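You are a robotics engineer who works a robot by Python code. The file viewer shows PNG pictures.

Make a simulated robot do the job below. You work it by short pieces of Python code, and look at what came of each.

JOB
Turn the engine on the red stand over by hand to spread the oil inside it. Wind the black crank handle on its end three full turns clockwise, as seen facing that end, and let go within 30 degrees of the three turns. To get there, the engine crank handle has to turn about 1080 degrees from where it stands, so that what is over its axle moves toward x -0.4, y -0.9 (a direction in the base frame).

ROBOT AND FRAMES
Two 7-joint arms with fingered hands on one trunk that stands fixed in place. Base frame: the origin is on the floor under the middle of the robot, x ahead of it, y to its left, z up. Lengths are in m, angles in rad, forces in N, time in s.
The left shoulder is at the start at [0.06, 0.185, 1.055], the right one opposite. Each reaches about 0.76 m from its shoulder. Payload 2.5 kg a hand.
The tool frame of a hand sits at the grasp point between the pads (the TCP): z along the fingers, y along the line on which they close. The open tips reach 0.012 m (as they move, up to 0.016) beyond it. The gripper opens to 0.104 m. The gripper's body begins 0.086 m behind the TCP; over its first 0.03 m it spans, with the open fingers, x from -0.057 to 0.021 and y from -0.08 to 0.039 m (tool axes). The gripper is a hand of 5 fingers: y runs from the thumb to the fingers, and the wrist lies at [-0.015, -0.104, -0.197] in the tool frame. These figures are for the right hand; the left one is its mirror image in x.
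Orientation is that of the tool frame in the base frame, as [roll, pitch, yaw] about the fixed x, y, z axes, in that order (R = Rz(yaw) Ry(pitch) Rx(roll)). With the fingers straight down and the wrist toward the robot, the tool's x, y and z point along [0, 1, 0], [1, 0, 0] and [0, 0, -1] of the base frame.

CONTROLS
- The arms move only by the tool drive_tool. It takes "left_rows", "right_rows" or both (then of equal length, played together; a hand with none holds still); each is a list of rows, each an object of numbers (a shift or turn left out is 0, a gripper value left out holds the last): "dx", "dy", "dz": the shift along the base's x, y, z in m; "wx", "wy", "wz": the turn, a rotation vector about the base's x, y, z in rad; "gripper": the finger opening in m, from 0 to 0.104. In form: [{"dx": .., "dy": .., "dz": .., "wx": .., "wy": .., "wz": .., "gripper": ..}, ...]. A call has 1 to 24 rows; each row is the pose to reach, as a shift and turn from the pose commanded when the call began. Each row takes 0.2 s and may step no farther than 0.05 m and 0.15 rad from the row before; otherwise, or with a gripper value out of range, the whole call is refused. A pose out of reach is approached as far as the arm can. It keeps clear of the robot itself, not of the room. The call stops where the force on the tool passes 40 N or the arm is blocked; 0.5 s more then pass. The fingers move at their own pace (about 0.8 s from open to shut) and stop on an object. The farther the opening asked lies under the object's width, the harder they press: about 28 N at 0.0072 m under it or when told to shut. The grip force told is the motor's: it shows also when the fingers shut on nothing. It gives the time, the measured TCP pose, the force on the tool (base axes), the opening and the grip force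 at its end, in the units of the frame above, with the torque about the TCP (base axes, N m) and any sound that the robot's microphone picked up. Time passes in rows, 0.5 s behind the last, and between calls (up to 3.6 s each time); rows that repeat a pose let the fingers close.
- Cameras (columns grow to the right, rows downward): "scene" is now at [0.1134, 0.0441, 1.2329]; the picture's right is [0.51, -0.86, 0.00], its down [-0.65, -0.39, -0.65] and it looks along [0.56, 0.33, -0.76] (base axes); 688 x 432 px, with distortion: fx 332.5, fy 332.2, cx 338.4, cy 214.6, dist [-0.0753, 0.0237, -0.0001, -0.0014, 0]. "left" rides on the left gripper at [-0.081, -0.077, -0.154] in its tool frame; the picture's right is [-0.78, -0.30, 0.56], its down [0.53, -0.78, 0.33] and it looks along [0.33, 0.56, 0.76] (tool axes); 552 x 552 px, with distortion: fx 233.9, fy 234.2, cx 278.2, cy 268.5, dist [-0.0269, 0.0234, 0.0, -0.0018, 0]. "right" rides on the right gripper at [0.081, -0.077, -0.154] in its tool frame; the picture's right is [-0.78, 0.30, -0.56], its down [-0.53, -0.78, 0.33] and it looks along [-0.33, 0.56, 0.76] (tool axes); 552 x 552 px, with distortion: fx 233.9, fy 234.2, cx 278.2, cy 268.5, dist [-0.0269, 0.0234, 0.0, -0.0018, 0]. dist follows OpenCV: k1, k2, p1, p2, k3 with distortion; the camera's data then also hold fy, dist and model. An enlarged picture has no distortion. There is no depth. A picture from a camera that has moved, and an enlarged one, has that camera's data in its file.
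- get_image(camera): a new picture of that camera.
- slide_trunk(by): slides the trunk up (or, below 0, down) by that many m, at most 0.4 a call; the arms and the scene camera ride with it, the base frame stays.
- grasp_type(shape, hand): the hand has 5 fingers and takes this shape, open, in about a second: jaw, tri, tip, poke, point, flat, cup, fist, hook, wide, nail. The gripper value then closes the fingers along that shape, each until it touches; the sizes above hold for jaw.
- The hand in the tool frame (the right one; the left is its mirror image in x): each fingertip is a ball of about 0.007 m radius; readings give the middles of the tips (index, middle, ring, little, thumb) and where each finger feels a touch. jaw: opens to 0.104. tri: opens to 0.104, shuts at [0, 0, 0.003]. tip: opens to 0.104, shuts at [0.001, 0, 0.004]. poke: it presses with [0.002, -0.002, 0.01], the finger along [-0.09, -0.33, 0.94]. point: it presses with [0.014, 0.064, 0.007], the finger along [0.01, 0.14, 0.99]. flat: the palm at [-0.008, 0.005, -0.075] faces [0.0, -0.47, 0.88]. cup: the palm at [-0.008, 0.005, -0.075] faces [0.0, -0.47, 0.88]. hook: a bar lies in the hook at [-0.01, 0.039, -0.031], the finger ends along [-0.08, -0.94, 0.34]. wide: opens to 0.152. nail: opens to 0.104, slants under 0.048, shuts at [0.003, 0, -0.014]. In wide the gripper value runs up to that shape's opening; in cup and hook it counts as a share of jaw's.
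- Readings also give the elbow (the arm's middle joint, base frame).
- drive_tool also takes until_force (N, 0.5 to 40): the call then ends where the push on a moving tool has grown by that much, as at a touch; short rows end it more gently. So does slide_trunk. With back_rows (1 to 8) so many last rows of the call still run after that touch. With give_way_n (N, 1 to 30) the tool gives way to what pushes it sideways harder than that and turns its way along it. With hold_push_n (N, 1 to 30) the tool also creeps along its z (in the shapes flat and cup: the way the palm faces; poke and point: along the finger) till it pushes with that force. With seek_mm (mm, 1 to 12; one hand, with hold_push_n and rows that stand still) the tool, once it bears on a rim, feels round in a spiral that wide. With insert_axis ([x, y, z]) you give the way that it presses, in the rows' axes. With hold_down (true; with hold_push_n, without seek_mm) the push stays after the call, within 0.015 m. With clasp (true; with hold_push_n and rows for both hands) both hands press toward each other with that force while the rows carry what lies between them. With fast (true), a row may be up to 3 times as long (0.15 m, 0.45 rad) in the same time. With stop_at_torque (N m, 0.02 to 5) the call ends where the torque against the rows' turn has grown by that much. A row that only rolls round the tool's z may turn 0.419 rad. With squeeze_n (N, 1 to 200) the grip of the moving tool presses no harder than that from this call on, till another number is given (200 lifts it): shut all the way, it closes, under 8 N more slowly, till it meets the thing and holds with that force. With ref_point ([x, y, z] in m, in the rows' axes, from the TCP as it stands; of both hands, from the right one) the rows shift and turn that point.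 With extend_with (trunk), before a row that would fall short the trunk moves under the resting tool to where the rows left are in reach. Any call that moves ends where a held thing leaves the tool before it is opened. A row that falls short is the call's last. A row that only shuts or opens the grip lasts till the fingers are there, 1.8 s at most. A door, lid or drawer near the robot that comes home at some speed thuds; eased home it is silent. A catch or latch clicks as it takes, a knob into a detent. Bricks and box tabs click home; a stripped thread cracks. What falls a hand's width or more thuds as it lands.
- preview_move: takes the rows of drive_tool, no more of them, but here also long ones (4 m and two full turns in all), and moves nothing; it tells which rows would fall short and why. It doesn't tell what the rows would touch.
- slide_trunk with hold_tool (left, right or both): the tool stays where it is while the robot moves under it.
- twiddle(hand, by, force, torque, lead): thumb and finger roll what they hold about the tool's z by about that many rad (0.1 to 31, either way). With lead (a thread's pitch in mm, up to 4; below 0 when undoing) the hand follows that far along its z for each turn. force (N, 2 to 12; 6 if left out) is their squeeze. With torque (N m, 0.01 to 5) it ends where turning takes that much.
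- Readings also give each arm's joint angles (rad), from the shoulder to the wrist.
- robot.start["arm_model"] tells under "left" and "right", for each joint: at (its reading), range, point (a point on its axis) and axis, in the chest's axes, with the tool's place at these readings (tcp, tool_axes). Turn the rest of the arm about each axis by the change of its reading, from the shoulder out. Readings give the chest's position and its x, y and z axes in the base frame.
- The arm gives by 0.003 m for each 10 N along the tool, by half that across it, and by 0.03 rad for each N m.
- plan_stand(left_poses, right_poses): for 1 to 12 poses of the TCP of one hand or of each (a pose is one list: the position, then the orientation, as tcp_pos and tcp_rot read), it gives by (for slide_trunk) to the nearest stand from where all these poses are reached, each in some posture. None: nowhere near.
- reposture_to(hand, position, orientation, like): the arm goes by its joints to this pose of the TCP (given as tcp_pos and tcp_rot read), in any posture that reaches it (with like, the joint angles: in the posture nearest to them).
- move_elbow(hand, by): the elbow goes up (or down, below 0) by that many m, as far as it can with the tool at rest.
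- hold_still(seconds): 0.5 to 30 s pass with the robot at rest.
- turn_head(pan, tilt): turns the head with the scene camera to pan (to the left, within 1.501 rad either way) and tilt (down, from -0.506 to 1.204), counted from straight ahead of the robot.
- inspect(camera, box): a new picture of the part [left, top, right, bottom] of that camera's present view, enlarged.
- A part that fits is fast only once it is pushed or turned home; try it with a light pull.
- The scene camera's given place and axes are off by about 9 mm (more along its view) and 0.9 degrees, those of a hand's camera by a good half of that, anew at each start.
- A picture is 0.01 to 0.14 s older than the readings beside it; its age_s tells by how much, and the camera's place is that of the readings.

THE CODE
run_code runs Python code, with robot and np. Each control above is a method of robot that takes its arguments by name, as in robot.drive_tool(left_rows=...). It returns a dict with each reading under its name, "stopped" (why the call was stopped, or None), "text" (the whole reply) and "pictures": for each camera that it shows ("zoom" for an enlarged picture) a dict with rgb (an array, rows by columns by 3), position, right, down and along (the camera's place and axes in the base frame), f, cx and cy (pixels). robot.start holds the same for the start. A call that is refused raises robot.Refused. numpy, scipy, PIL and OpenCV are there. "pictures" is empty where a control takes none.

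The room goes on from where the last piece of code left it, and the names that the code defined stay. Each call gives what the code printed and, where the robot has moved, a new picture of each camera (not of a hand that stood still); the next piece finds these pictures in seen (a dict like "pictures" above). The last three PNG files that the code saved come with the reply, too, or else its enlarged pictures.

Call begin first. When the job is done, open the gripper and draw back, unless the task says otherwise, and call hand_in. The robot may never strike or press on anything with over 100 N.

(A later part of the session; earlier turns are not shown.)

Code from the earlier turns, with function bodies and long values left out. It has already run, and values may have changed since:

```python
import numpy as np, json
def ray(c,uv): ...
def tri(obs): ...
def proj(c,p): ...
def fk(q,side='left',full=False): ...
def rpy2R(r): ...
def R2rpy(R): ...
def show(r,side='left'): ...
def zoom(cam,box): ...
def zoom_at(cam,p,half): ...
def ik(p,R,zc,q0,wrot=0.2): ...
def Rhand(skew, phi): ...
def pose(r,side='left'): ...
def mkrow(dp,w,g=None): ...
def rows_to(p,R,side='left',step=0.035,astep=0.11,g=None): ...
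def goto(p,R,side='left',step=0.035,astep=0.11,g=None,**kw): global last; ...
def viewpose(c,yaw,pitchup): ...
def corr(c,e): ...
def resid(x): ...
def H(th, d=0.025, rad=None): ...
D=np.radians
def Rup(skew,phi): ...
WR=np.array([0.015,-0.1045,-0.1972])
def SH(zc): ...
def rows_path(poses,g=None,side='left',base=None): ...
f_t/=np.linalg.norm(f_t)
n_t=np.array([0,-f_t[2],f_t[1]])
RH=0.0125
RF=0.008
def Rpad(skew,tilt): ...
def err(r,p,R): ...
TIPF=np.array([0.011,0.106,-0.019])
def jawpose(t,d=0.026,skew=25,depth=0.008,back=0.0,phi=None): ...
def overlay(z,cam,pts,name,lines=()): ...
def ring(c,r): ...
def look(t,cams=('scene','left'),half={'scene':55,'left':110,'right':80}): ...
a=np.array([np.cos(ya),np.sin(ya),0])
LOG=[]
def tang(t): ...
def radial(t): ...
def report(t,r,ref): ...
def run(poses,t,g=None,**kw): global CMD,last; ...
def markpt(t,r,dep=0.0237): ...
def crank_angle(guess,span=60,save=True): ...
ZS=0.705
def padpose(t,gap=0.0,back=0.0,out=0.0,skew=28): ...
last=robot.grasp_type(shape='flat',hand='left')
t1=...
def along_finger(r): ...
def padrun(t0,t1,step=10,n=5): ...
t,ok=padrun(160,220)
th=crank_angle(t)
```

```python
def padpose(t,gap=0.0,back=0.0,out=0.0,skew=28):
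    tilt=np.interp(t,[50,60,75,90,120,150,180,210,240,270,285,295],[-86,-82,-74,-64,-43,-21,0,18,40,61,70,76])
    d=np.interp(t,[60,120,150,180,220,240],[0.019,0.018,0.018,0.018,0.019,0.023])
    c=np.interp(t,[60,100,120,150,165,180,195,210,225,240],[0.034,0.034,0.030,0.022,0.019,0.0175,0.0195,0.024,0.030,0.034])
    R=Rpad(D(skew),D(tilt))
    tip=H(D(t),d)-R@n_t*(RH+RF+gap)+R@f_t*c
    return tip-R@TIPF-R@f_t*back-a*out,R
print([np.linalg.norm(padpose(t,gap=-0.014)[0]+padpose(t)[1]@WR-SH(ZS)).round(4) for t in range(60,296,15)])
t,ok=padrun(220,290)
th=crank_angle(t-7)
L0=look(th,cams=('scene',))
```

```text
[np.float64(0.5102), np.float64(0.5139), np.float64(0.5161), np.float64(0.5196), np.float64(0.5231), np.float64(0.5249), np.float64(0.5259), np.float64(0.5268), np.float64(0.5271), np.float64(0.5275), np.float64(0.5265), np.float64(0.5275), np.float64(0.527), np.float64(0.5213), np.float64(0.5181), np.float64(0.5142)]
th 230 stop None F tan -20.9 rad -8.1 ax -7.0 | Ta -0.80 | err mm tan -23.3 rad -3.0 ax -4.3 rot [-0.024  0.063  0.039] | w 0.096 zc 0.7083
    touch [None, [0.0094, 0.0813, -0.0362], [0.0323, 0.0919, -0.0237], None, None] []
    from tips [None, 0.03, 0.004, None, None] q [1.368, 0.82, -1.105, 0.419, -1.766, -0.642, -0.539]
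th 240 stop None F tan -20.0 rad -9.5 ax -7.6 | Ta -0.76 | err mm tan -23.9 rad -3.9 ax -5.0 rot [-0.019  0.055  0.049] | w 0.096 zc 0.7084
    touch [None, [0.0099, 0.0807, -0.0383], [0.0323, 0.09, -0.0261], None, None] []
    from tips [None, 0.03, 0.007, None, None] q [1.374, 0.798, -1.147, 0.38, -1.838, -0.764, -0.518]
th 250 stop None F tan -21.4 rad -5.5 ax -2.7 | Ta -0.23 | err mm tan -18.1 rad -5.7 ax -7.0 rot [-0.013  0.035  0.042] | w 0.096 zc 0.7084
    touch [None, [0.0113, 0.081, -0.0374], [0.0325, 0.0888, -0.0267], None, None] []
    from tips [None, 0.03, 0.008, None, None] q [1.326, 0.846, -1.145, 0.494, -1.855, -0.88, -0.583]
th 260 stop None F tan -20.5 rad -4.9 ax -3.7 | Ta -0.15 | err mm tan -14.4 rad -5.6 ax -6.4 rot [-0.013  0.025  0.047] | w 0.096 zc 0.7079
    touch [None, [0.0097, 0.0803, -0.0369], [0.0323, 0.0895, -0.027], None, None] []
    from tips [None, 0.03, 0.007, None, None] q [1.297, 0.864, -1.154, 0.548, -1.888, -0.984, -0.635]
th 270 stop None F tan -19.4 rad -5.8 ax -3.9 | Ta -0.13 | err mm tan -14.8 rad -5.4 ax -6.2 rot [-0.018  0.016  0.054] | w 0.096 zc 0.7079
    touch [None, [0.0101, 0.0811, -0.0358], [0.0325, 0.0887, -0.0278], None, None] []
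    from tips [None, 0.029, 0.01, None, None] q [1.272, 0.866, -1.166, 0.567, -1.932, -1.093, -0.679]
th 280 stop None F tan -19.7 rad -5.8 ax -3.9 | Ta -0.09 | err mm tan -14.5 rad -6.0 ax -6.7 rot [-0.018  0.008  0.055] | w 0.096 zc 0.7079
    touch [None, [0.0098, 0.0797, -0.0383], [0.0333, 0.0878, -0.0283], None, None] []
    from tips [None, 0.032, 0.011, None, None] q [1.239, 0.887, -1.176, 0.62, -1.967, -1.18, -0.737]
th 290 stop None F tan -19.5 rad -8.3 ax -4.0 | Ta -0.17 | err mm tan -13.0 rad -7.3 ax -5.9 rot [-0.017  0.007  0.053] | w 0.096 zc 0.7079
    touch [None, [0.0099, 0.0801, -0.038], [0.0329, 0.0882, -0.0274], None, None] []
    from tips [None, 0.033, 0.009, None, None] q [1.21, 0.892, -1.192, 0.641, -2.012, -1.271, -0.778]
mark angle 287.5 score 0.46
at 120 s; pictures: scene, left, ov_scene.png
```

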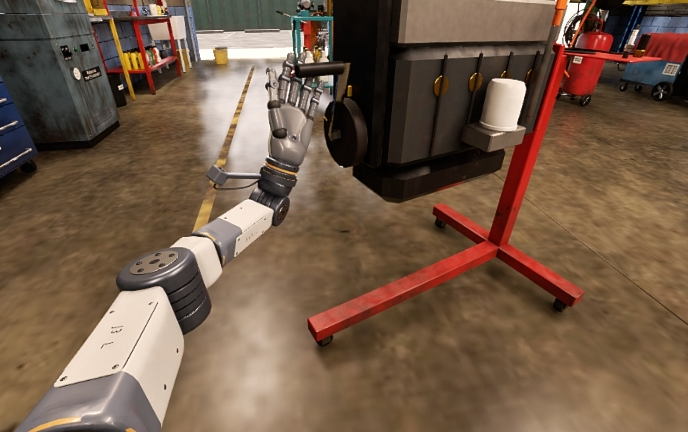

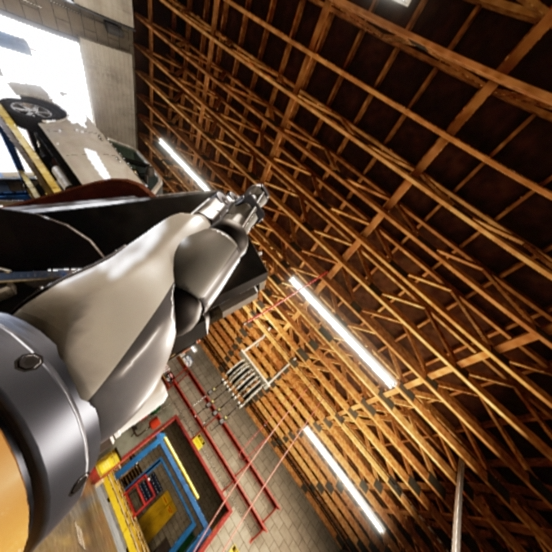

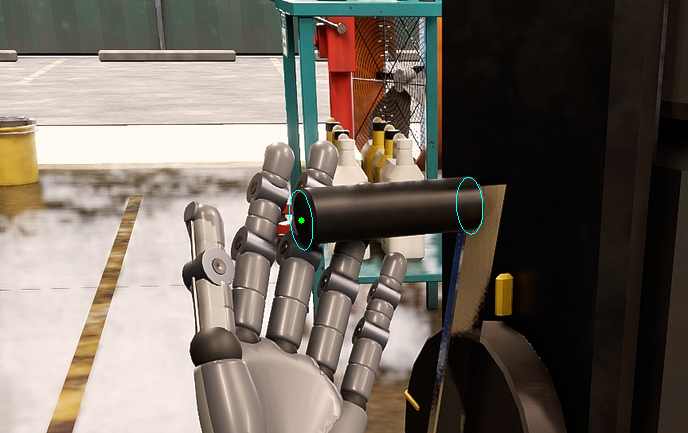

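```python
def padpose(t,gap=0.0,back=0.0,out=0.0,skew=28):
    tilt=np.interp(t,[50,60,75,90,120,150,180,210,240,270,285,295,315],[-86,-82,-74,-64,-43,-21,0,18,40,61,70,77,92])
    d=np.interp(t,[60,120,150,180,220,240],[0.019,0.018,0.018,0.018,0.019,0.023])
    c=np.interp(t,[60,100,120,150,165,180,195,210,225,240],[0.034,0.034,0.030,0.022,0.019,0.0175,0.0195,0.024,0.030,0.034])
    R=Rpad(D(skew),D(tilt))
    tip=H(D(t),d)-R@n_t*(RH+RF+gap)+R@f_t*c
    return tip-R@TIPF-R@f_t*back-a*out,R
print([np.linalg.norm(padpose(t,gap=g)[0]+padpose(t)[1]@WR-SH(ZS)).round(4) for t in (300,312) for g in (-0.014,0.01)])
t,ok=padrun(290,312,step=11)
if ok:
    run([padpose(t,gap=g) for g in np.linspace(-0.010,0.010,5)],t)
    run([padpose(t,gap=0.012,out=o) for o in np.linspace(0.02,0.10,5)],t)
th=crank_angle(t-3)
L0=look(th,cams=('scene',))
```

```text
[np.float64(0.5212), np.float64(0.5417), np.float64(0.5327), np.float64(0.5527)]
th 301 stop None F tan -18.3 rad -8.2 ax -1.3 | Ta -0.04 | err mm tan -11.1 rad -6.3 ax -7.9 rot [-0.016 -0.005  0.049] | w 0.096 zc 0.7079
    touch [None, [0.0097, 0.0804, -0.0378], [0.0322, 0.0887, -0.0279], None, None] []
    from tips [None, 0.031, 0.009, None, None] q [1.211, 0.824, -1.232, 0.489, -2.107, -1.443, -0.764]
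th 312 stop None F tan -17.9 rad -12.2 ax -2.6 | Ta -0.22 | err mm tan -9.5 rad -6.2 ax -7.6 rot [-0.024 -0.005  0.055] | w 0.096 zc 0.7075
    touch [None, [0.0101, 0.0797, -0.0402], [0.0322, 0.0894, -0.0291], None, None] []
    from tips [None, 0.034, 0.009, None, None] q [1.302, 0.719, -1.77, 0.258, -1.733, -1.672, -0.763]
th 312 stop None F tan -18.7 rad -13.8 ax -3.5 | Ta -0.32 | err mm tan 8.1 rad 9.6 ax -7.8 rot [-0.027 -0.006  0.052] | w 0.096 zc 0.7074
    touch [None, [0.0103, 0.079, -0.0384], [0.0319, 0.0878, -0.0277], None, None] []
th 312 stop None F tan 0.1 rad -0.2 ax -0.3 | Ta 0.01 | err mm tan 17.2 rad 17.6 ax -0.9 rot [-0.002  0.003  0.002] | w 0.096 zc 0.7131
    touch None []
mark angle 311.8 score 0.54
at 126 s; pictures: scene, left, ov_scene.png
```

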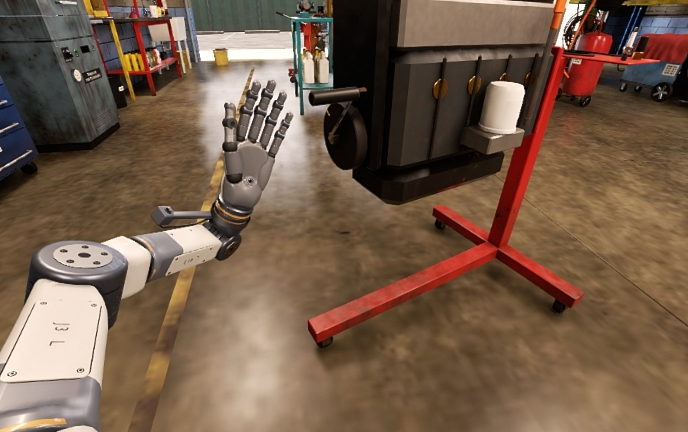

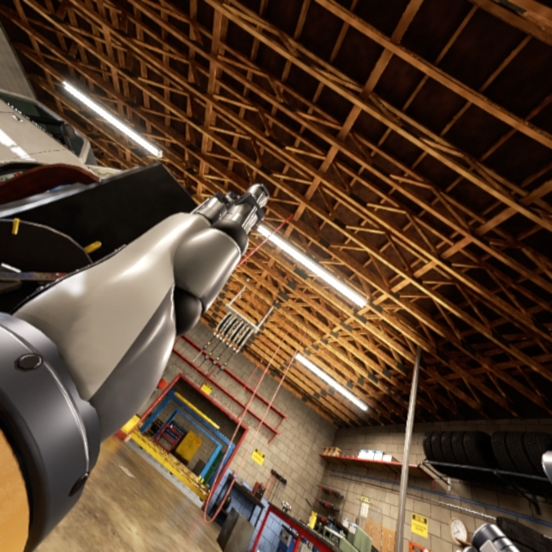

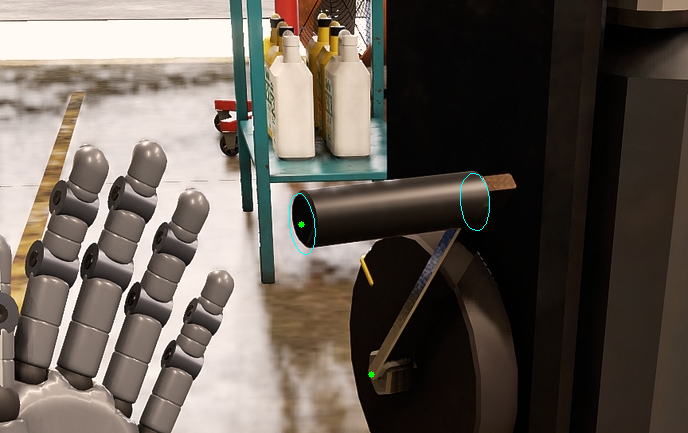

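```python
TOTAL=[th]
def jawpose(t,d=0.028,skew=25,depth=0.011,back=0.0,out=0.0):
    phi=np.interp(t,[-65,-50,0,40,70],[-24,-18,27,58,70])
    R=Rup(D(skew),D(phi))
    return H(D(t),d)+R[:,2]*(depth-back)-a*out,R
tj=th-360
print([np.linalg.norm(jawpose(t)[0]+jawpose(t)[1]@WR-SH(ZS)).round(3) for t in range(-60,75,10)])
p,R=pose(last);goto(p-a*0.03,R)
last=robot.grasp_type(shape='jaw',hand='left')
print(robot.preview_move(left_rows=rows_path([jawpose(tj,back=0.05,out=0.11),jawpose(tj,back=0.06)]+[jawpose(t) for t in np.linspace(tj,68,14)]))['text'])
goto(*jawpose(tj,back=0.05,out=0.11),g=0.07)
goto(*jawpose(tj,back=0.06),step=0.025)
L0=look(tj)
```

```text
[np.float64(0.54), np.float64(0.508), np.float64(0.465), np.float64(0.427), np.float64(0.398), np.float64(0.378), np.float64(0.372), np.float64(0.379), np.float64(0.396), np.float64(0.423), np.float64(0.456), np.float64(0.485), np.float64(0.515), np.float64(0.546)]
t 126.3 stop None | pos [0.4135, 0.4243, 0.769] rot [0.847, 0.491, -0.416] F [-0.1, 0.6, -0.3] T [-0.03, -0.03, 0.01] w 0.096 0.0 q [1.339, 1.293, -1.838, 1.019, -1.838, -1.758, -0.944] chest [-0.0002, 0.0002, 0.7131]
left hand would fall short: row 16 (row 16: the arm is stretched; short by 0.009 m and 0.017 rad; the last pose is in reach with the trunk moved by -0.05 m; with extend_with the robot looks for a place from which the rows are in reach)
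left fingertips at the last pose, as now bent (base frame): [[0.631, 0.525, 0.535], [0.645, 0.516, 0.529], [0.656, 0.508, 0.518], [0.658, 0.495, 0.497], [0.589, 0.421, 0.574]]
t 133.0 stop None | pos [0.46, 0.4474, 0.8014] rot [-1.829, -0.118, -0.831] F [-0.4, 0.5, -0.2] T [-0.04, -0.01, 0.01] w 0.0718 0.1 q [1.972, 1.161, -1.161, 1.607, 1.157, -1.943, -2.152] chest [-0.0, 0.0008, 0.7148]
t 134.4 stop None | pos [0.555, 0.3996, 0.8024] rot [-1.828, -0.116, -0.834] F [-0.4, -0.2, -0.5] T [-0.01, -0.01, 0.01] w 0.0718 0.1 q [1.943, 0.815, -1.216, 1.234, 1.025, -1.827, -2.161] chest [-0.0, 0.0008, 0.7148]
at 134 s; pictures: scene, left, ov_scene.png, ov_left.png
```

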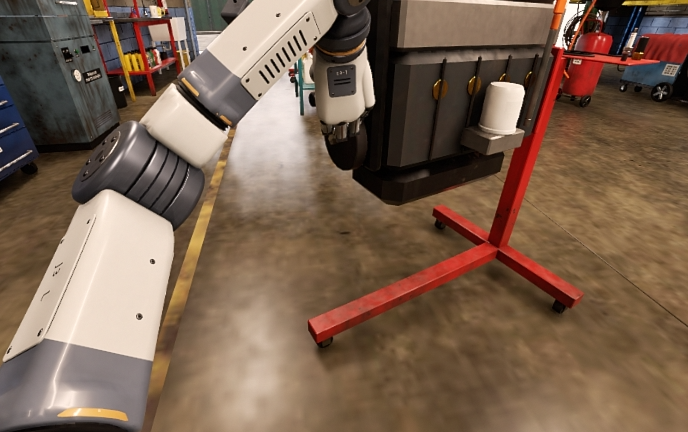

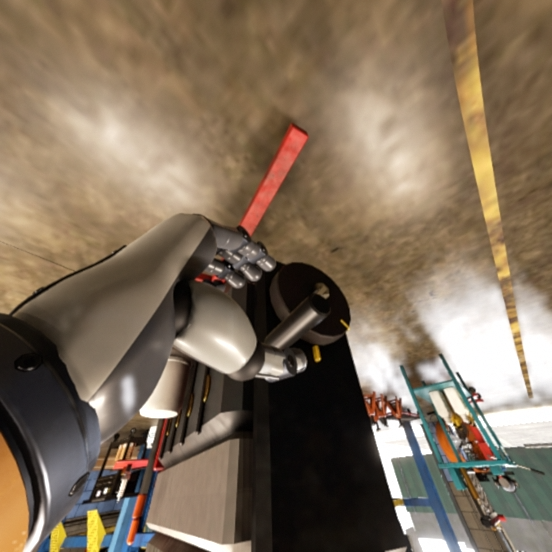

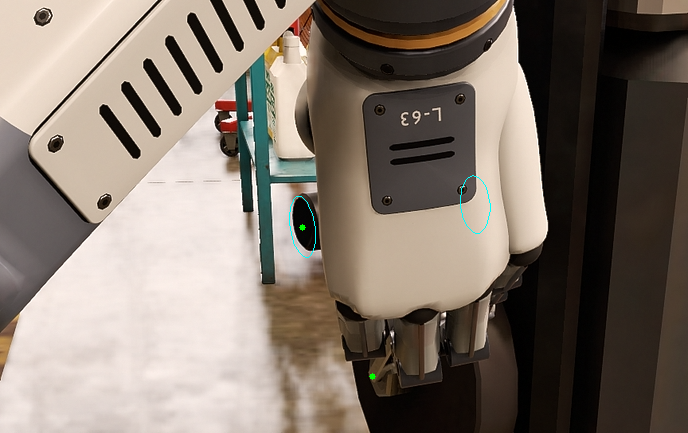

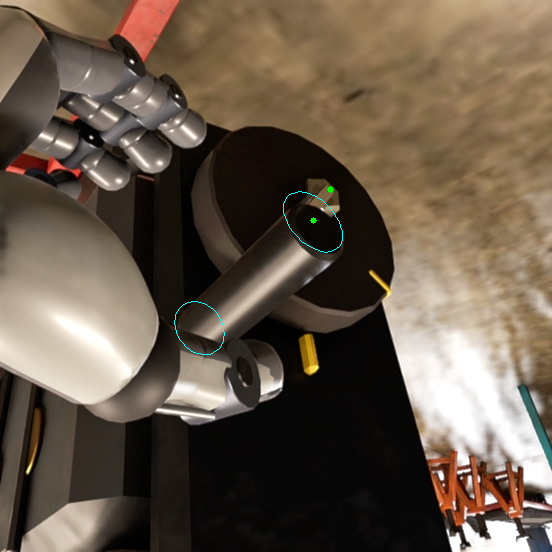

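```python
def jawpose(t,d=0.028,skew=25,depth=0.011,back=0.0,out=0.0):
    phi=np.interp(t,[-65,-50,0,35,70],[-20,-18,27,53,60])
    R=Rup(D(skew),D(phi))
    return H(D(t),d)+R[:,2]*(depth-back)-a*out,R
print([np.linalg.norm(jawpose(t)[0]+jawpose(t)[1]@WR-SH(ZS)).round(3) for t in range(-60,75,10)])
tj-=1
def jawrun(t0,t1,step=12,n=5):
    ts=np.linspace(t0,t1,int(np.ceil((t1-t0)/step-1e-6))+1)
    for u,v in zip(ts[:-1],ts[1:]):
        if run([jawpose(t) for t in np.linspace(u,v,n+1)[1:]],v):return v,False
        tc=last.get('left_touch')
        if abs(LOG[-1][1])>32 or abs(LOG[-1][2])>22 or not tc or tc[4] is None:return v,False
    return t1,True
goto(*jawpose(tj),step=0.012,until_force=6)
CMD=jawpose(tj)
last=robot.drive_tool(left_rows=[{'gripper':0.04}]*2)
last=robot.drive_tool(left_rows=[{'gripper':0.0}]*4,squeeze_n=20);report(tj,last,CMD)
t,ok=jawrun(tj,6)
L0=look(t-6)
```

```text
[np.float64(0.532), np.float64(0.508), np.float64(0.465), np.float64(0.427), np.float64(0.398), np.float64(0.378), np.float64(0.372), np.float64(0.378), np.float64(0.395), np.float64(0.421), np.float64(0.447), np.float64(0.47), np.float64(0.495), np.float64(0.519)]
t 137.3 stop None | pos [0.6012, 0.4375, 0.7943] rot [-1.849, -0.132, -0.833] F [0.2, 0.8, 0.0] T [0.0, -0.02, -0.01] w 0.0718 0.0 q [1.946, 0.686, -1.229, 0.826, 0.977, -1.648, -2.377] chest [-0.0, 0.0008, 0.7148]
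th -49 stop None F tan -0.6 rad -1.4 ax 0.4 | Ta -0.01 | err mm tan -3.9 rad 0.8 ax -0.8 rot [-0.    -0.    -0.003] | w 0.0146 zc 0.7148
    touch [[-0.0049, 0.0142, -0.0058], [0.0115, 0.0154, 0.0009], [0.0281, 0.0173, 0.0001], None, [0.0012, -0.0048, -0.0063]] []
th -38 stop None F tan -17.7 rad -6.1 ax 2.3 | Ta -0.02 | err mm tan -11.0 rad -0.3 ax -0.4 rot [-0.002 -0.01  -0.001] | w 0.0143 zc 0.7136
    touch [[-0.0059, 0.0106, -0.005], [0.0123, 0.0116, 0.0013], [0.0271, 0.0141, 0.0008], None, [-0.0001, -0.0082, -0.0052]] []
th -27 stop None F tan -17.4 rad -9.3 ax 2.3 | Ta -0.01 | err mm tan -13.5 rad -1.1 ax -0.7 rot [-0.001 -0.016  0.   ] | w 0.0142 zc 0.7135
    touch [[-0.005, 0.0112, -0.0046], [0.012, 0.0114, 0.0006], [0.027, 0.014, 0.0], None, [0.0001, -0.0074, -0.0047]] []
th -16 stop None F tan -17.6 rad -4.1 ax 1.7 | Ta -0.04 | err mm tan -14.5 rad -0.6 ax -0.8 rot [ 0.004 -0.015  0.001] | w 0.0142 zc 0.7136
    touch [[-0.0052, 0.011, -0.0052], [0.0119, 0.0119, 0.0013], [0.0271, 0.0138, 0.0001], None, [0.0003, -0.0081, -0.0049]] []
th -5 stop None F tan -19.3 rad -3.1 ax -0.1 | Ta -0.03 | err mm tan -16.4 rad -1.1 ax -1.4 rot [ 0.005 -0.02  -0.   ] | w 0.014 zc 0.7125
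    touch [[-0.005, 0.01, -0.0054], [0.0118, 0.0122, 0.0005], [0.0268, 0.0146, -0.0001], None, [0.0005, -0.0094, -0.0059]] []
th 6 stop None F tan -18.6 rad -1.2 ax -1.5 | Ta -0.01 | err mm tan -17.7 rad -1.2 ax -1.2 rot [ 0.001 -0.019 -0.001] | w 0.014 zc 0.7125
    touch [[-0.0058, 0.0098, -0.005], [0.0124, 0.0107, 0.0001], [0.0282, 0.0133, 0.0004], None, [-0.001, -0.0083, -0.0044]] []
at 148 s; pictures: scene, left, ov_scene.png, ov_left.png
```

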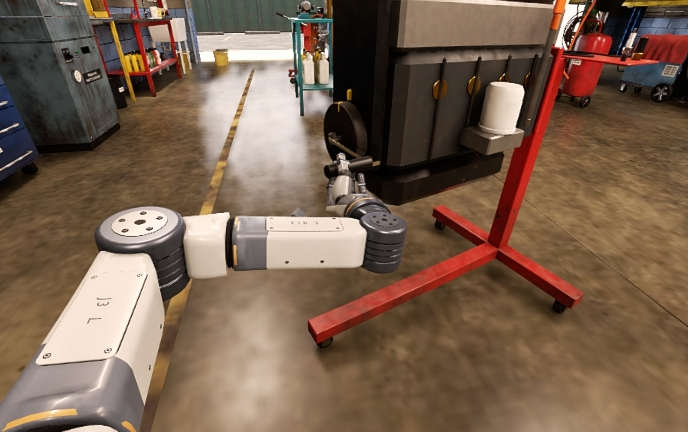

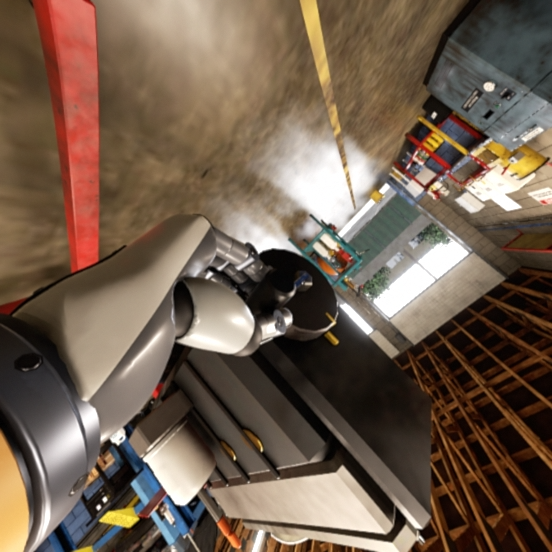

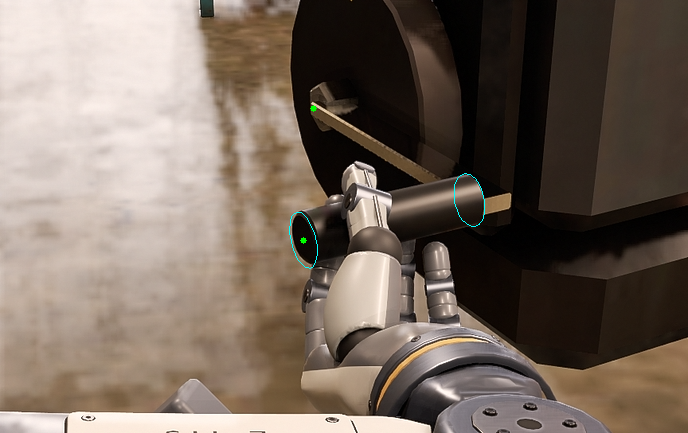

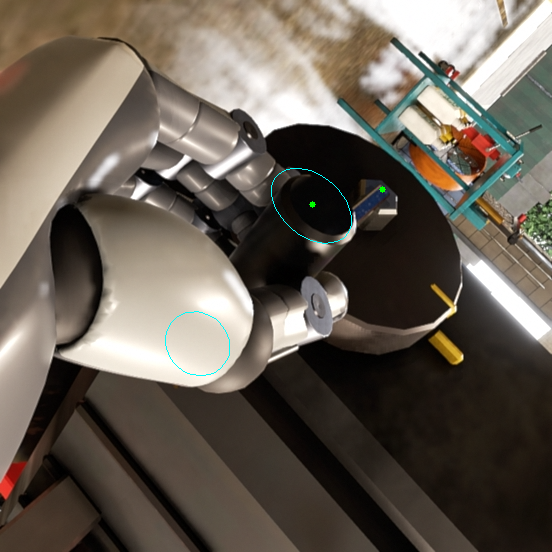

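```python
def jaw_release(t,lead=6):
    global last
    run([jawpose(x) for x in np.linspace(t,t-lead,4)[1:]],t-lead)
    last=robot.drive_tool(left_rows=[{'gripper':0.07}]*3)
    run([jawpose(t-lead,back=b) for b in np.linspace(0.015,0.07,4)],t-lead)
    run([jawpose(t-lead,back=0.07,out=o) for o in np.linspace(0.025,0.10,4)],t-lead)
t,ok=jawrun(6,68)
if ok:
    jaw_release(t)
th=crank_angle(t-6);TOTAL.append(360+th)
L0=look(th,cams=('scene',))
```

```text
th 16 stop None F tan -16.8 rad -0.1 ax -3.1 | Ta -0.08 | err mm tan -15.9 rad -3.1 ax -0.1 rot [ 0.008 -0.017 -0.005] | w 0.0136 zc 0.7167
    touch [[-0.0045, 0.0075, -0.0074], [0.0115, 0.0093, -0.0007], [0.0282, 0.0124, 0.0], None, [-0.001, -0.0114, -0.008]] []
th 27 stop None F tan -19.2 rad 0.5 ax -2.7 | Ta -0.11 | err mm tan -14.1 rad -3.4 ax 0.6 rot [ 0.002 -0.017 -0.002] | w 0.0131 zc 0.7167
    touch [[-0.0055, 0.0075, -0.0076], [0.0127, 0.009, -0.0007], [0.0273, 0.0107, -0.0011], None, [-0.0011, -0.0112, -0.0086]] []
th 37 stop None F tan -18.6 rad -0.6 ax -2.6 | Ta -0.18 | err mm tan -13.2 rad -6.5 ax 1.7 rot [ 0.004 -0.009 -0.003] | w 0.013 zc 0.7167
    touch [[-0.0037, 0.0079, -0.0091], None, [0.028, 0.0103, -0.003], None, [-0.001, -0.0104, -0.0105]] []
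th 47 stop None F tan -19.4 rad -1.3 ax -0.8 | Ta -0.23 | err mm tan -13.1 rad -6.2 ax 0.9 rot [ 0.004 -0.011 -0.01 ] | w 0.0129 zc 0.7167
    touch [[-0.0038, 0.0054, -0.0076], None, [0.0288, 0.0111, -0.0021], None, [-0.0001, -0.0096, -0.0109]] []
th 58 stop None F tan -19.3 rad -3.1 ax -1.0 | Ta -0.23 | err mm tan -8.9 rad -7.9 ax 1.4 rot [-0.002  0.001 -0.007] | w 0.0132 zc 0.7167
    touch [None, None, [0.0286, 0.011, -0.002], None, [-0.0001, -0.0102, -0.0135]] []
th 68 stop None F tan -19.7 rad -5.4 ax -0.3 | Ta -0.24 | err mm tan -10.2 rad -7.2 ax 2.1 rot [-0.002 -0.002 -0.011] | w 0.0133 zc 0.7166
    touch [None, None, [0.0276, 0.0103, -0.0015], None, [0.0, -0.0092, -0.013]] []
th 62 stop None F tan 9.6 rad -6.7 ax 7.3 | Ta 0.19 | err mm tan -0.9 rad -7.6 ax 2.2 rot [0.003 0.    0.   ] | w 0.0107 zc 0.7185
    touch [[-0.0069, 0.0164, -0.0161], [0.013, 0.012, -0.0028], [0.0279, 0.0163, -0.0015], [0.0423, 0.0138, -0.0087], [0.0004, -0.0033, -0.0104]] []
th 62 stop None F tan -0.2 rad 0.4 ax -0.4 | Ta -0.01 | err mm tan -0.6 rad -3.2 ax -1.7 rot [-0.001  0.002 -0.004] | w 0.0696 zc 0.7187
    touch None []
th 62 stop None F tan -0.8 rad -0.6 ax 0.6 | Ta -0.02 | err mm tan -3.2 rad -2.9 ax 0.8 rot [-0.001  0.002 -0.006] | w 0.0697 zc 0.7188
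    touch None []
mark angle 64.1 score 0.81
at 163 s; pictures: scene, left, ov_scene.png
```

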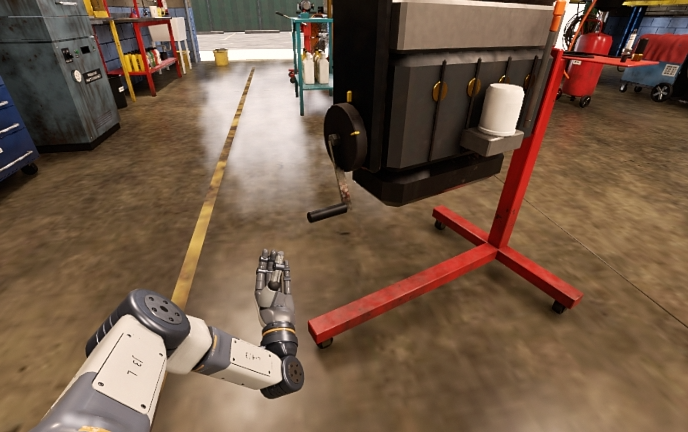

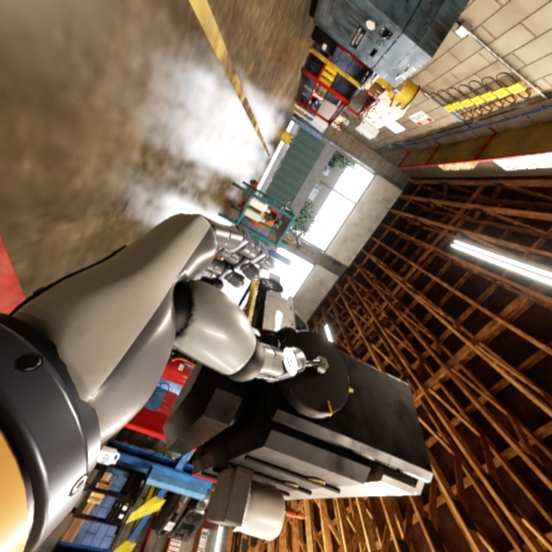

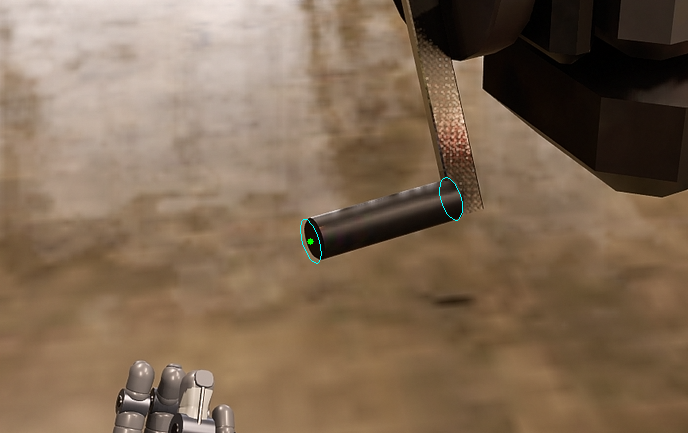

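```python
def to_paddle(th):
    global last,CMD
    last=robot.grasp_type(shape='flat',hand='left')
    goto(*padpose(th,gap=0.025,out=0.11))
    dz=0.706-last['chest position'][2]
    if abs(dz)>0.004:
        last=robot.slide_trunk(by=float(dz));show(last)
        goto(*padpose(th,gap=0.025,out=0.10))
    goto(*padpose(th,gap=0.02),step=0.02,until_force=6)
    print(err(last,*padpose(th,gap=0.02)))
    CMD=pose(last)
to_paddle(th)
L0=look(th,cams=('scene',))
```

```text
t 167.8 stop None | pos [0.485, 0.5502, 0.5748] rot [-2.086, -0.48, -0.513] F [0.0, -0.4, -0.8] T [0.0, -0.02, 0.02] w 0.0001 0.0 q [1.503, 1.477, -1.381, 1.44, 1.414, -1.084, -1.995] chest [0.001, 0.0005, 0.7188]
t 168.7 stop None | pos [0.4859, 0.5518, 0.5636] rot [-2.082, -0.478, -0.512] F [-0.1, -0.3, 0.1] T [-0.03, 0.0, 0.02] w 0.0001 0.1 q [1.552, 1.478, -1.436, 1.443, 1.412, -1.077, -1.99] chest [0.0001, 0.0006, 0.7063]
t 169.3 stop None | pos [0.4937, 0.546, 0.5754] rot [-2.086, -0.485, -0.503] F [1.1, 0.4, -0.4] T [0.0, 0.04, -0.02] w 0.0001 0.1 q [1.574, 1.44, -1.414, 1.415, 1.403, -1.121, -1.976] chest [0.0001, 0.0006, 0.7064]
t 173.8 stop None | pos [0.5902, 0.5065, 0.5784] rot [-2.085, -0.482, -0.505] F [-0.5, 0.3, -0.3] T [0.0, -0.02, -0.02] w 0.0001 0.1 q [1.578, 1.054, -1.388, 1.031, 1.335, -1.126, -1.984] chest [0.0001, 0.0006, 0.7064]
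(array([ 0.001 , -0.0031,  0.0009]), array([-0.001, -0.001,  0.003]))
at 174 s; pictures: scene, right, left, ov_scene.png
```

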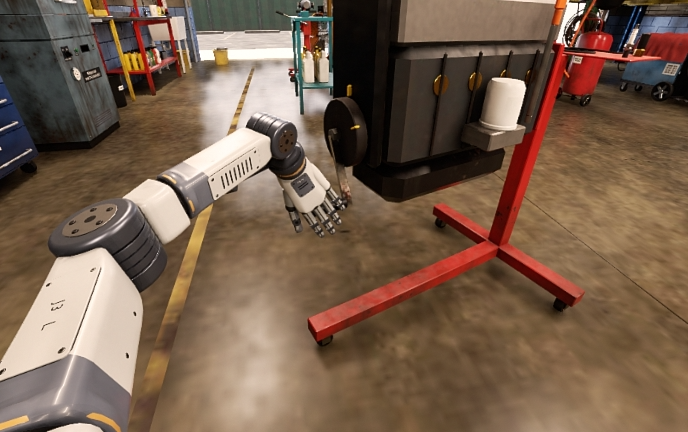

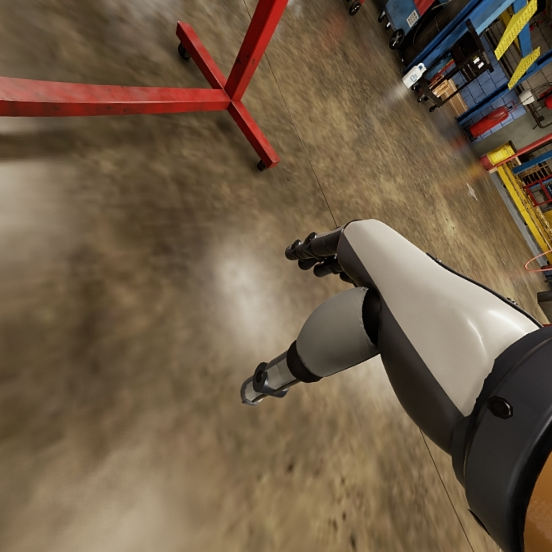

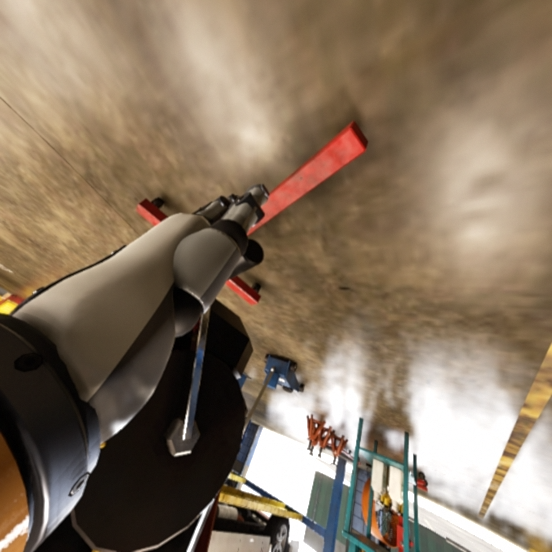

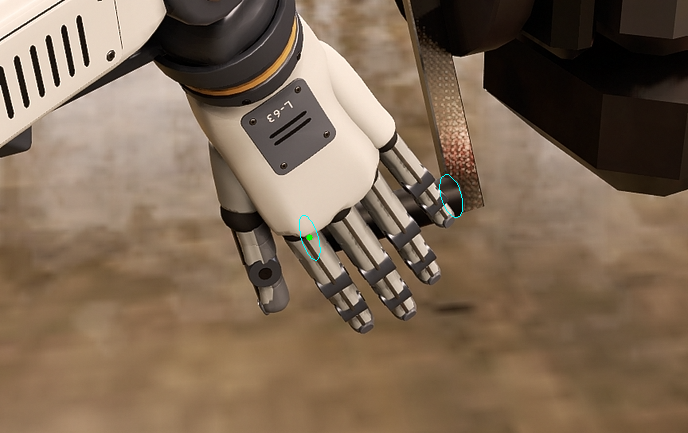

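```python
CMD=padpose(th,gap=0.02)
run([padpose(th,gap=g) for g in np.linspace(0.016,-0.014,10)],th)
t,ok=padrun(th,220,step=16,n=7)
print(ok)
th=crank_angle(t-5)
L0=look(th,cams=('scene',))
```

```text
th 64 stop None F tan -8.4 rad 8.9 ax -1.7 | Ta -0.19 | err mm tan -6.2 rad 3.8 ax 3.3 rot [-0.004  0.014 -0.018] | w 0.0001 zc 0.7063
    touch [[-0.0083, 0.076, -0.0413], [0.0098, 0.081, -0.0399], [0.0335, 0.0899, -0.0317], None, None] []
th 80 stop None F tan -19.5 rad 10.3 ax -2.4 | Ta -0.58 | err mm tan -12.6 rad 5.8 ax 5.8 rot [-0.024  0.031 -0.04 ] | w 0.0001 zc 0.7063
    touch [[-0.0086, 0.0742, -0.0409], [0.011, 0.0787, -0.0382], [0.0334, 0.088, -0.0294], None, None] []
    from tips [0.027, 0.032, 0.011, None, None] q [1.562, 0.922, -1.356, 0.677, 1.34, -1.011, -2.293]
th 95 stop None F tan -20.7 rad 8.9 ax -1.3 | Ta -0.49 | err mm tan -10.9 rad 5.3 ax 6.6 rot [-0.019  0.037 -0.028] | w 0.096 zc 0.7063
    touch [[-0.0077, 0.0741, -0.0408], [0.0108, 0.0773, -0.0401], [0.0328, 0.0836, -0.0337], None, None] []
    from tips [0.027, 0.035, 0.017, None, None] q [1.531, 0.902, -1.384, 0.628, 1.23, -0.836, -2.304]
th 111 stop None F tan -21.4 rad 11.3 ax 2.4 | Ta -0.22 | err mm tan -12.2 rad 8.6 ax 6.6 rot [-0.011  0.036 -0.023] | w 0.0003 zc 0.7071
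    touch [[-0.0065, 0.0736, -0.0406], [0.0113, 0.0769, -0.0404], [0.0334, 0.0837, -0.0329], None, None] []
    from tips [0.028, 0.035, 0.017, None, None] q [1.506, 0.888, -1.421, 0.585, 1.094, -0.651, -2.272]
th 126 stop None F tan -16.2 rad 9.9 ax 3.8 | Ta -0.03 | err mm tan -11.0 rad 5.9 ax 6.4 rot [ 0.001  0.034 -0.011] | w 0.0959 zc 0.7072
    touch [[-0.0046, 0.0786, -0.0385], [0.0109, 0.081, -0.0386], [0.0308, 0.0842, -0.0351], None, None] []
    from tips [0.023, 0.03, 0.019, None, None] q [1.497, 0.864, -1.47, 0.515, 0.901, -0.475, -2.176]
th 142 stop None F tan -21.8 rad 13.7 ax 4.5 | Ta -0.00 | err mm tan -13.8 rad 7.9 ax 5.9 rot [ 0.007  0.038 -0.004] | w 0.0959 zc 0.7057
    touch [None, [0.0106, 0.0821, -0.0353], [0.0319, 0.0901, -0.0282], None, None] []
    from tips [None, 0.029, 0.008, None, None] q [1.491, 0.836, -1.501, 0.449, 0.564, -0.335, -1.939]
th 158 stop None F tan -23.7 rad 10.6 ax 2.8 | Ta -0.11 | err mm tan -17.8 rad 6.8 ax 4.8 rot [-0.001  0.047 -0.004] | w 0.0959 zc 0.7057
    touch [None, [0.0097, 0.0857, -0.033], [0.0325, 0.0935, -0.0236], None, None] []
    from tips [None, 0.024, 0.003, None, None] q [1.456, 0.833, -1.407, 0.426, 0.003, -0.267, -1.564]
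th 173 stop None F tan -22.9 rad 10.4 ax 4.1 | Ta -0.05 | err mm tan -15.7 rad 2.9 ax 4.2 rot [0.008 0.047 0.006] | w 0.0959 zc 0.7058
    touch [None, [0.0093, 0.0875, -0.0301], [0.032, 0.0948, -0.0219], None, None] []
    from tips [None, 0.021, 0.0, None, None] q [1.415, 0.826, -1.26, 0.414, -0.689, -0.281, -1.11]
th 189 stop None F tan -21.0 rad -3.4 ax -3.1 | Ta -0.84 | err mm tan -11.8 rad 3.3 ax 4.4 rot [-0.013  0.061  0.005] | w 0.0959 zc 0.7058
    touch [None, [0.0099, 0.0893, -0.0278], [0.0323, 0.0949, -0.0205], None, None] []
    from tips [None, 0.018, -0.0, None, None] q [1.449, 0.815, -1.286, 0.375, -1.101, -0.319, -0.778]
th 204 stop None F tan -20.4 rad -8.0 ax -5.2 | Ta -1.13 | err mm tan -16.7 rad 1.2 ax 2.9 rot [-0.018  0.064  0.008] | w 0.0959 zc 0.7057
    touch [None, [0.0094, 0.0872, -0.0298], [0.032, 0.0954, -0.0218], None, None] []
    from tips [None, 0.021, -0.0, None, None] q [1.457, 0.838, -1.347, 0.421, -1.271, -0.435, -0.651]
th 220 stop None F tan -19.9 rad -10.5 ax -5.0 | Ta -1.13 | err mm tan -18.7 rad -2.7 ax 2.7 rot [-0.021  0.069  0.019] | w 0.0959 zc 0.7057
    touch [None, [0.0095, 0.083, -0.0321], [0.0327, 0.0932, -0.0215], None, None] []
    from tips [None, 0.026, 0.002, None, None] q [1.461, 0.85, -1.403, 0.45, -1.403, -0.579, -0.59]
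True
mark angle 215.7 score 0.6
at 195 s; pictures: scene, left, ov_scene.png
```

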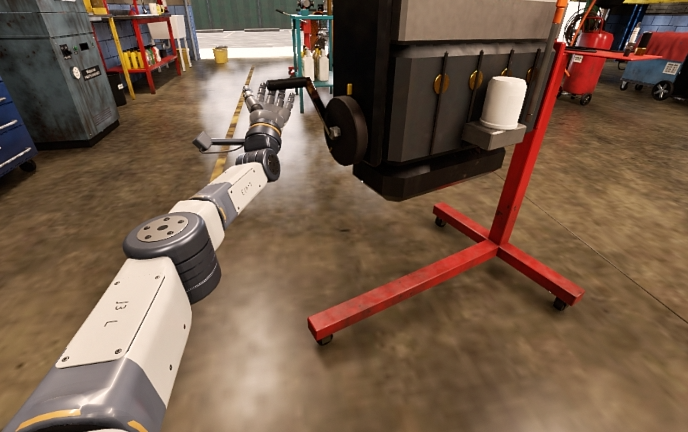

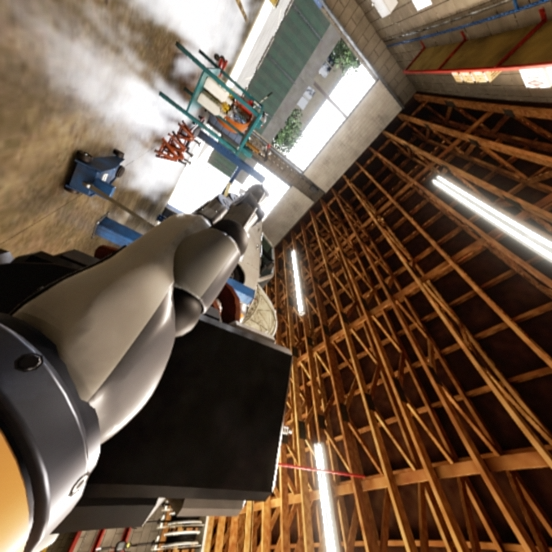

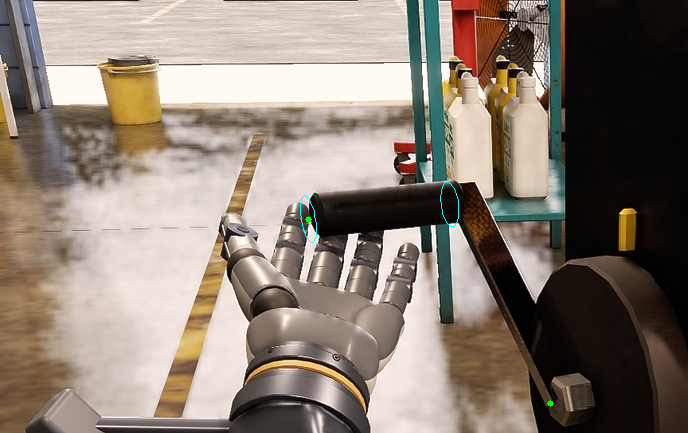

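```python
def pad_release(t):
    run([padpose(x,gap=-0.014) for x in np.linspace(t,t-13,6)[1:]],t-13)
    run([padpose(t-13,gap=-0.014,out=o) for o in np.linspace(0.02,0.12,6)],t-13)
t,ok=padrun(220,309,step=15,n=7)
if ok: pad_release(t)
th=crank_angle(t-2);TOTAL.append(360+th)
L0=look(th,cams=('scene',))
```

```text
th 235 stop None F tan -19.3 rad -10.3 ax -4.9 | Ta -0.84 | err mm tan -18.1 rad -0.9 ax 0.2 rot [-0.019  0.062  0.034] | w 0.0959 zc 0.7058
    touch [None, [0.0098, 0.0803, -0.0367], [0.0327, 0.0894, -0.0257], None, None] []
    from tips [None, 0.031, 0.006, None, None] q [1.463, 0.827, -1.459, 0.422, -1.52, -0.744, -0.548]
th 250 stop None F tan -19.7 rad -9.1 ax -2.6 | Ta -0.59 | err mm tan -12.8 rad -4.7 ax -2.7 rot [-0.016  0.04   0.042] | w 0.0959 zc 0.7058
    touch [None, [0.0097, 0.0797, -0.0378], [0.0328, 0.0878, -0.0286], None, None] []
    from tips [None, 0.032, 0.01, None, None] q [1.433, 0.88, -1.466, 0.548, -1.569, -0.92, -0.641]
th 264 stop None F tan -19.7 rad -8.6 ax -2.1 | Ta -0.42 | err mm tan -11.9 rad -4.1 ax -3.3 rot [-0.02   0.026  0.044] | w 0.0959 zc 0.7067
    touch [None, [0.0095, 0.08, -0.037], [0.0319, 0.087, -0.0295], None, None] []
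    from tips [None, 0.031, 0.012, None, None] q [1.401, 0.902, -1.485, 0.614, -1.639, -1.082, -0.705]
th 279 stop None F tan -18.5 rad -11.9 ax -4.1 | Ta -0.47 | err mm tan -12.1 rad -4.2 ax -4.9 rot [-0.022  0.009  0.048] | w 0.0959 zc 0.7067
    touch [None, [0.0103, 0.0775, -0.0391], [0.0334, 0.0875, -0.0283], None, None] []
    from tips [None, 0.035, 0.01, None, None] q [1.367, 0.904, -1.506, 0.637, -1.712, -1.236, -0.768]
th 294 stop None F tan -18.9 rad -13.0 ax -3.0 | Ta -0.43 | err mm tan -12.9 rad -3.8 ax -5.1 rot [-0.027  0.003  0.047] | w 0.0959 zc 0.7067
    touch [None, [0.0089, 0.0772, -0.0408], [0.0314, 0.0843, -0.0318], None, None] []
    from tips [None, 0.036, 0.015, None, None] q [1.33, 0.883, -1.534, 0.607, -1.799, -1.391, -0.812]
th 309 stop None F tan -18.9 rad -15.3 ax -3.3 | Ta -0.44 | err mm tan -13.0 rad -4.8 ax -4.5 rot [-0.026 -0.006  0.052] | w 0.0959 zc 0.7067
    touch [None, [0.0092, 0.0765, -0.041], [0.0313, 0.0847, -0.0336], None, None] []
    from tips [None, 0.036, 0.017, None, None] q [1.292, 0.742, -1.569, 0.311, -1.895, -1.6, -0.759]
th 296 stop None F tan 0.5 rad -0.3 ax 0.3 | Ta 0.01 | err mm tan 0.1 rad 0.0 ax 1.6 rot [-0.    -0.007  0.002] | w 0.0959 zc 0.7039
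    touch None []
th 296 stop None F tan -0.7 rad -0.5 ax -0.6 | Ta -0.00 | err mm tan -0.4 rad -0.1 ax 4.7 rot [-0.002 -0.004  0.005] | w 0.0959 zc 0.7004
    touch None []
mark angle 307.1 score 0.52
at 211 s; pictures: scene, left, ov_scene.png
```

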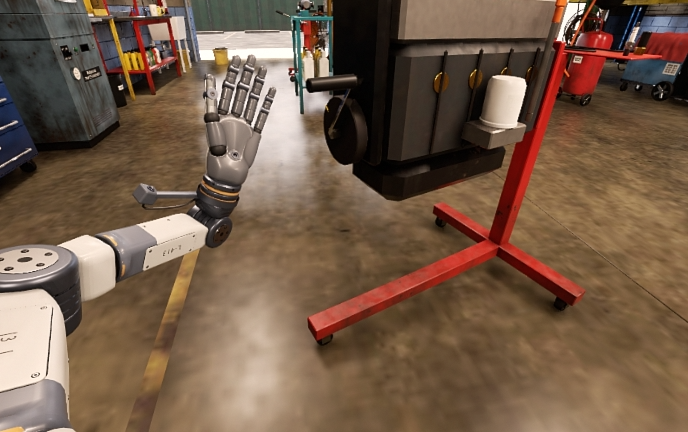

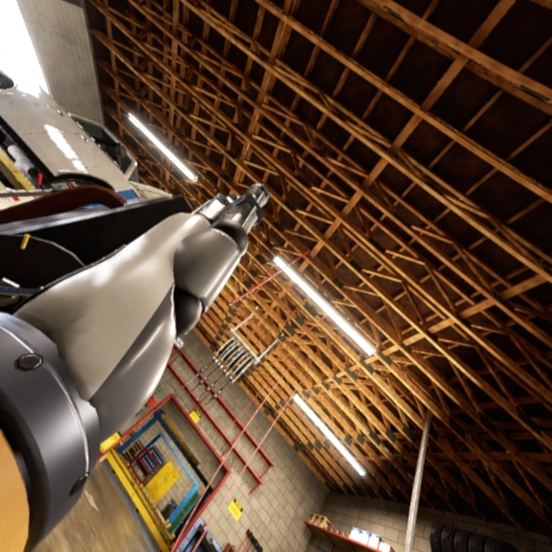

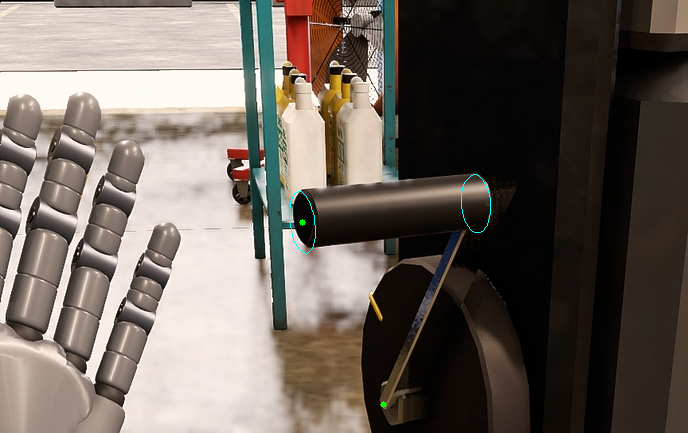

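```python
def to_jaw(tj):
    global last,CMD
    p,R=pose(last);goto(p-a*0.01,R)
    last=robot.grasp_type(shape='jaw',hand='left')
    dz=0.715-last['chest position'][2]
    if abs(dz)>0.005: last=robot.slide_trunk(by=float(dz));show(last)
    goto(*jawpose(tj,back=0.05,out=0.11),g=0.07)
    goto(*jawpose(tj,back=0.06),step=0.025)
    print(err(last,*jawpose(tj,back=0.06)))
def jaw_grip(tj):
    global last,CMD
    goto(*jawpose(tj),step=0.012,until_force=6)
    if last['stopped']:return False
    CMD=jawpose(tj)
    last=robot.drive_tool(left_rows=[{'gripper':0.04}]*2)
    last=robot.drive_tool(left_rows=[{'gripper':0.0}]*4,squeeze_n=20);report(tj,last,CMD)
    return bool(last.get('left_touch'))
tj=th-360-1
to_jaw(tj)
L0=look(tj,cams=('left',))
```

```text
t 211.5 stop None | pos [0.4279, 0.4494, 0.8074] rot [0.615, 0.472, -0.521] F [0.0, 0.6, 0.0] T [0.01, -0.02, -0.01] w 0.0959 0.0 q [1.312, 1.382, -1.632, 1.183, -1.78, -1.499, -0.883] chest [-0.0006, -0.0003, 0.7004]
t 213.3 stop None | pos [0.4292, 0.4484, 0.822] rot [0.613, 0.471, -0.524] F [-0.4, 1.3, 0.5] T [0.03, -0.03, -0.02] w 0.0991 0.0 q [1.339, 1.381, -1.662, 1.183, -1.773, -1.501, -0.883] chest [-0.0002, 0.001, 0.714]
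t 218.3 stop None | pos [0.465, 0.4582, 0.8152] rot [-1.866, -0.138, -0.838] F [-0.3, -1.0, 0.4] T [0.0, -0.03, 0.0] w 0.0722 0.2 q [1.943, 1.103, -1.058, 1.471, 1.117, -1.981, -2.248] chest [-0.0005, -0.0001, 0.7166]
t 219.8 stop None | pos [0.5594, 0.4104, 0.8156] rot [-1.866, -0.138, -0.824] F [1.0, 0.1, 0.7] T [-0.01, 0.01, 0.01] w 0.0722 0.1 q [1.936, 0.759, -1.126, 1.089, 0.97, -1.843, -2.253] chest [-0.0005, -0.0001, 0.7166]
(array([-0.001 ,  0.001 , -0.0005]), array([-0.003, -0.002,  0.006]))
at 220 s; pictures: scene, right, left, ov_left.png
```

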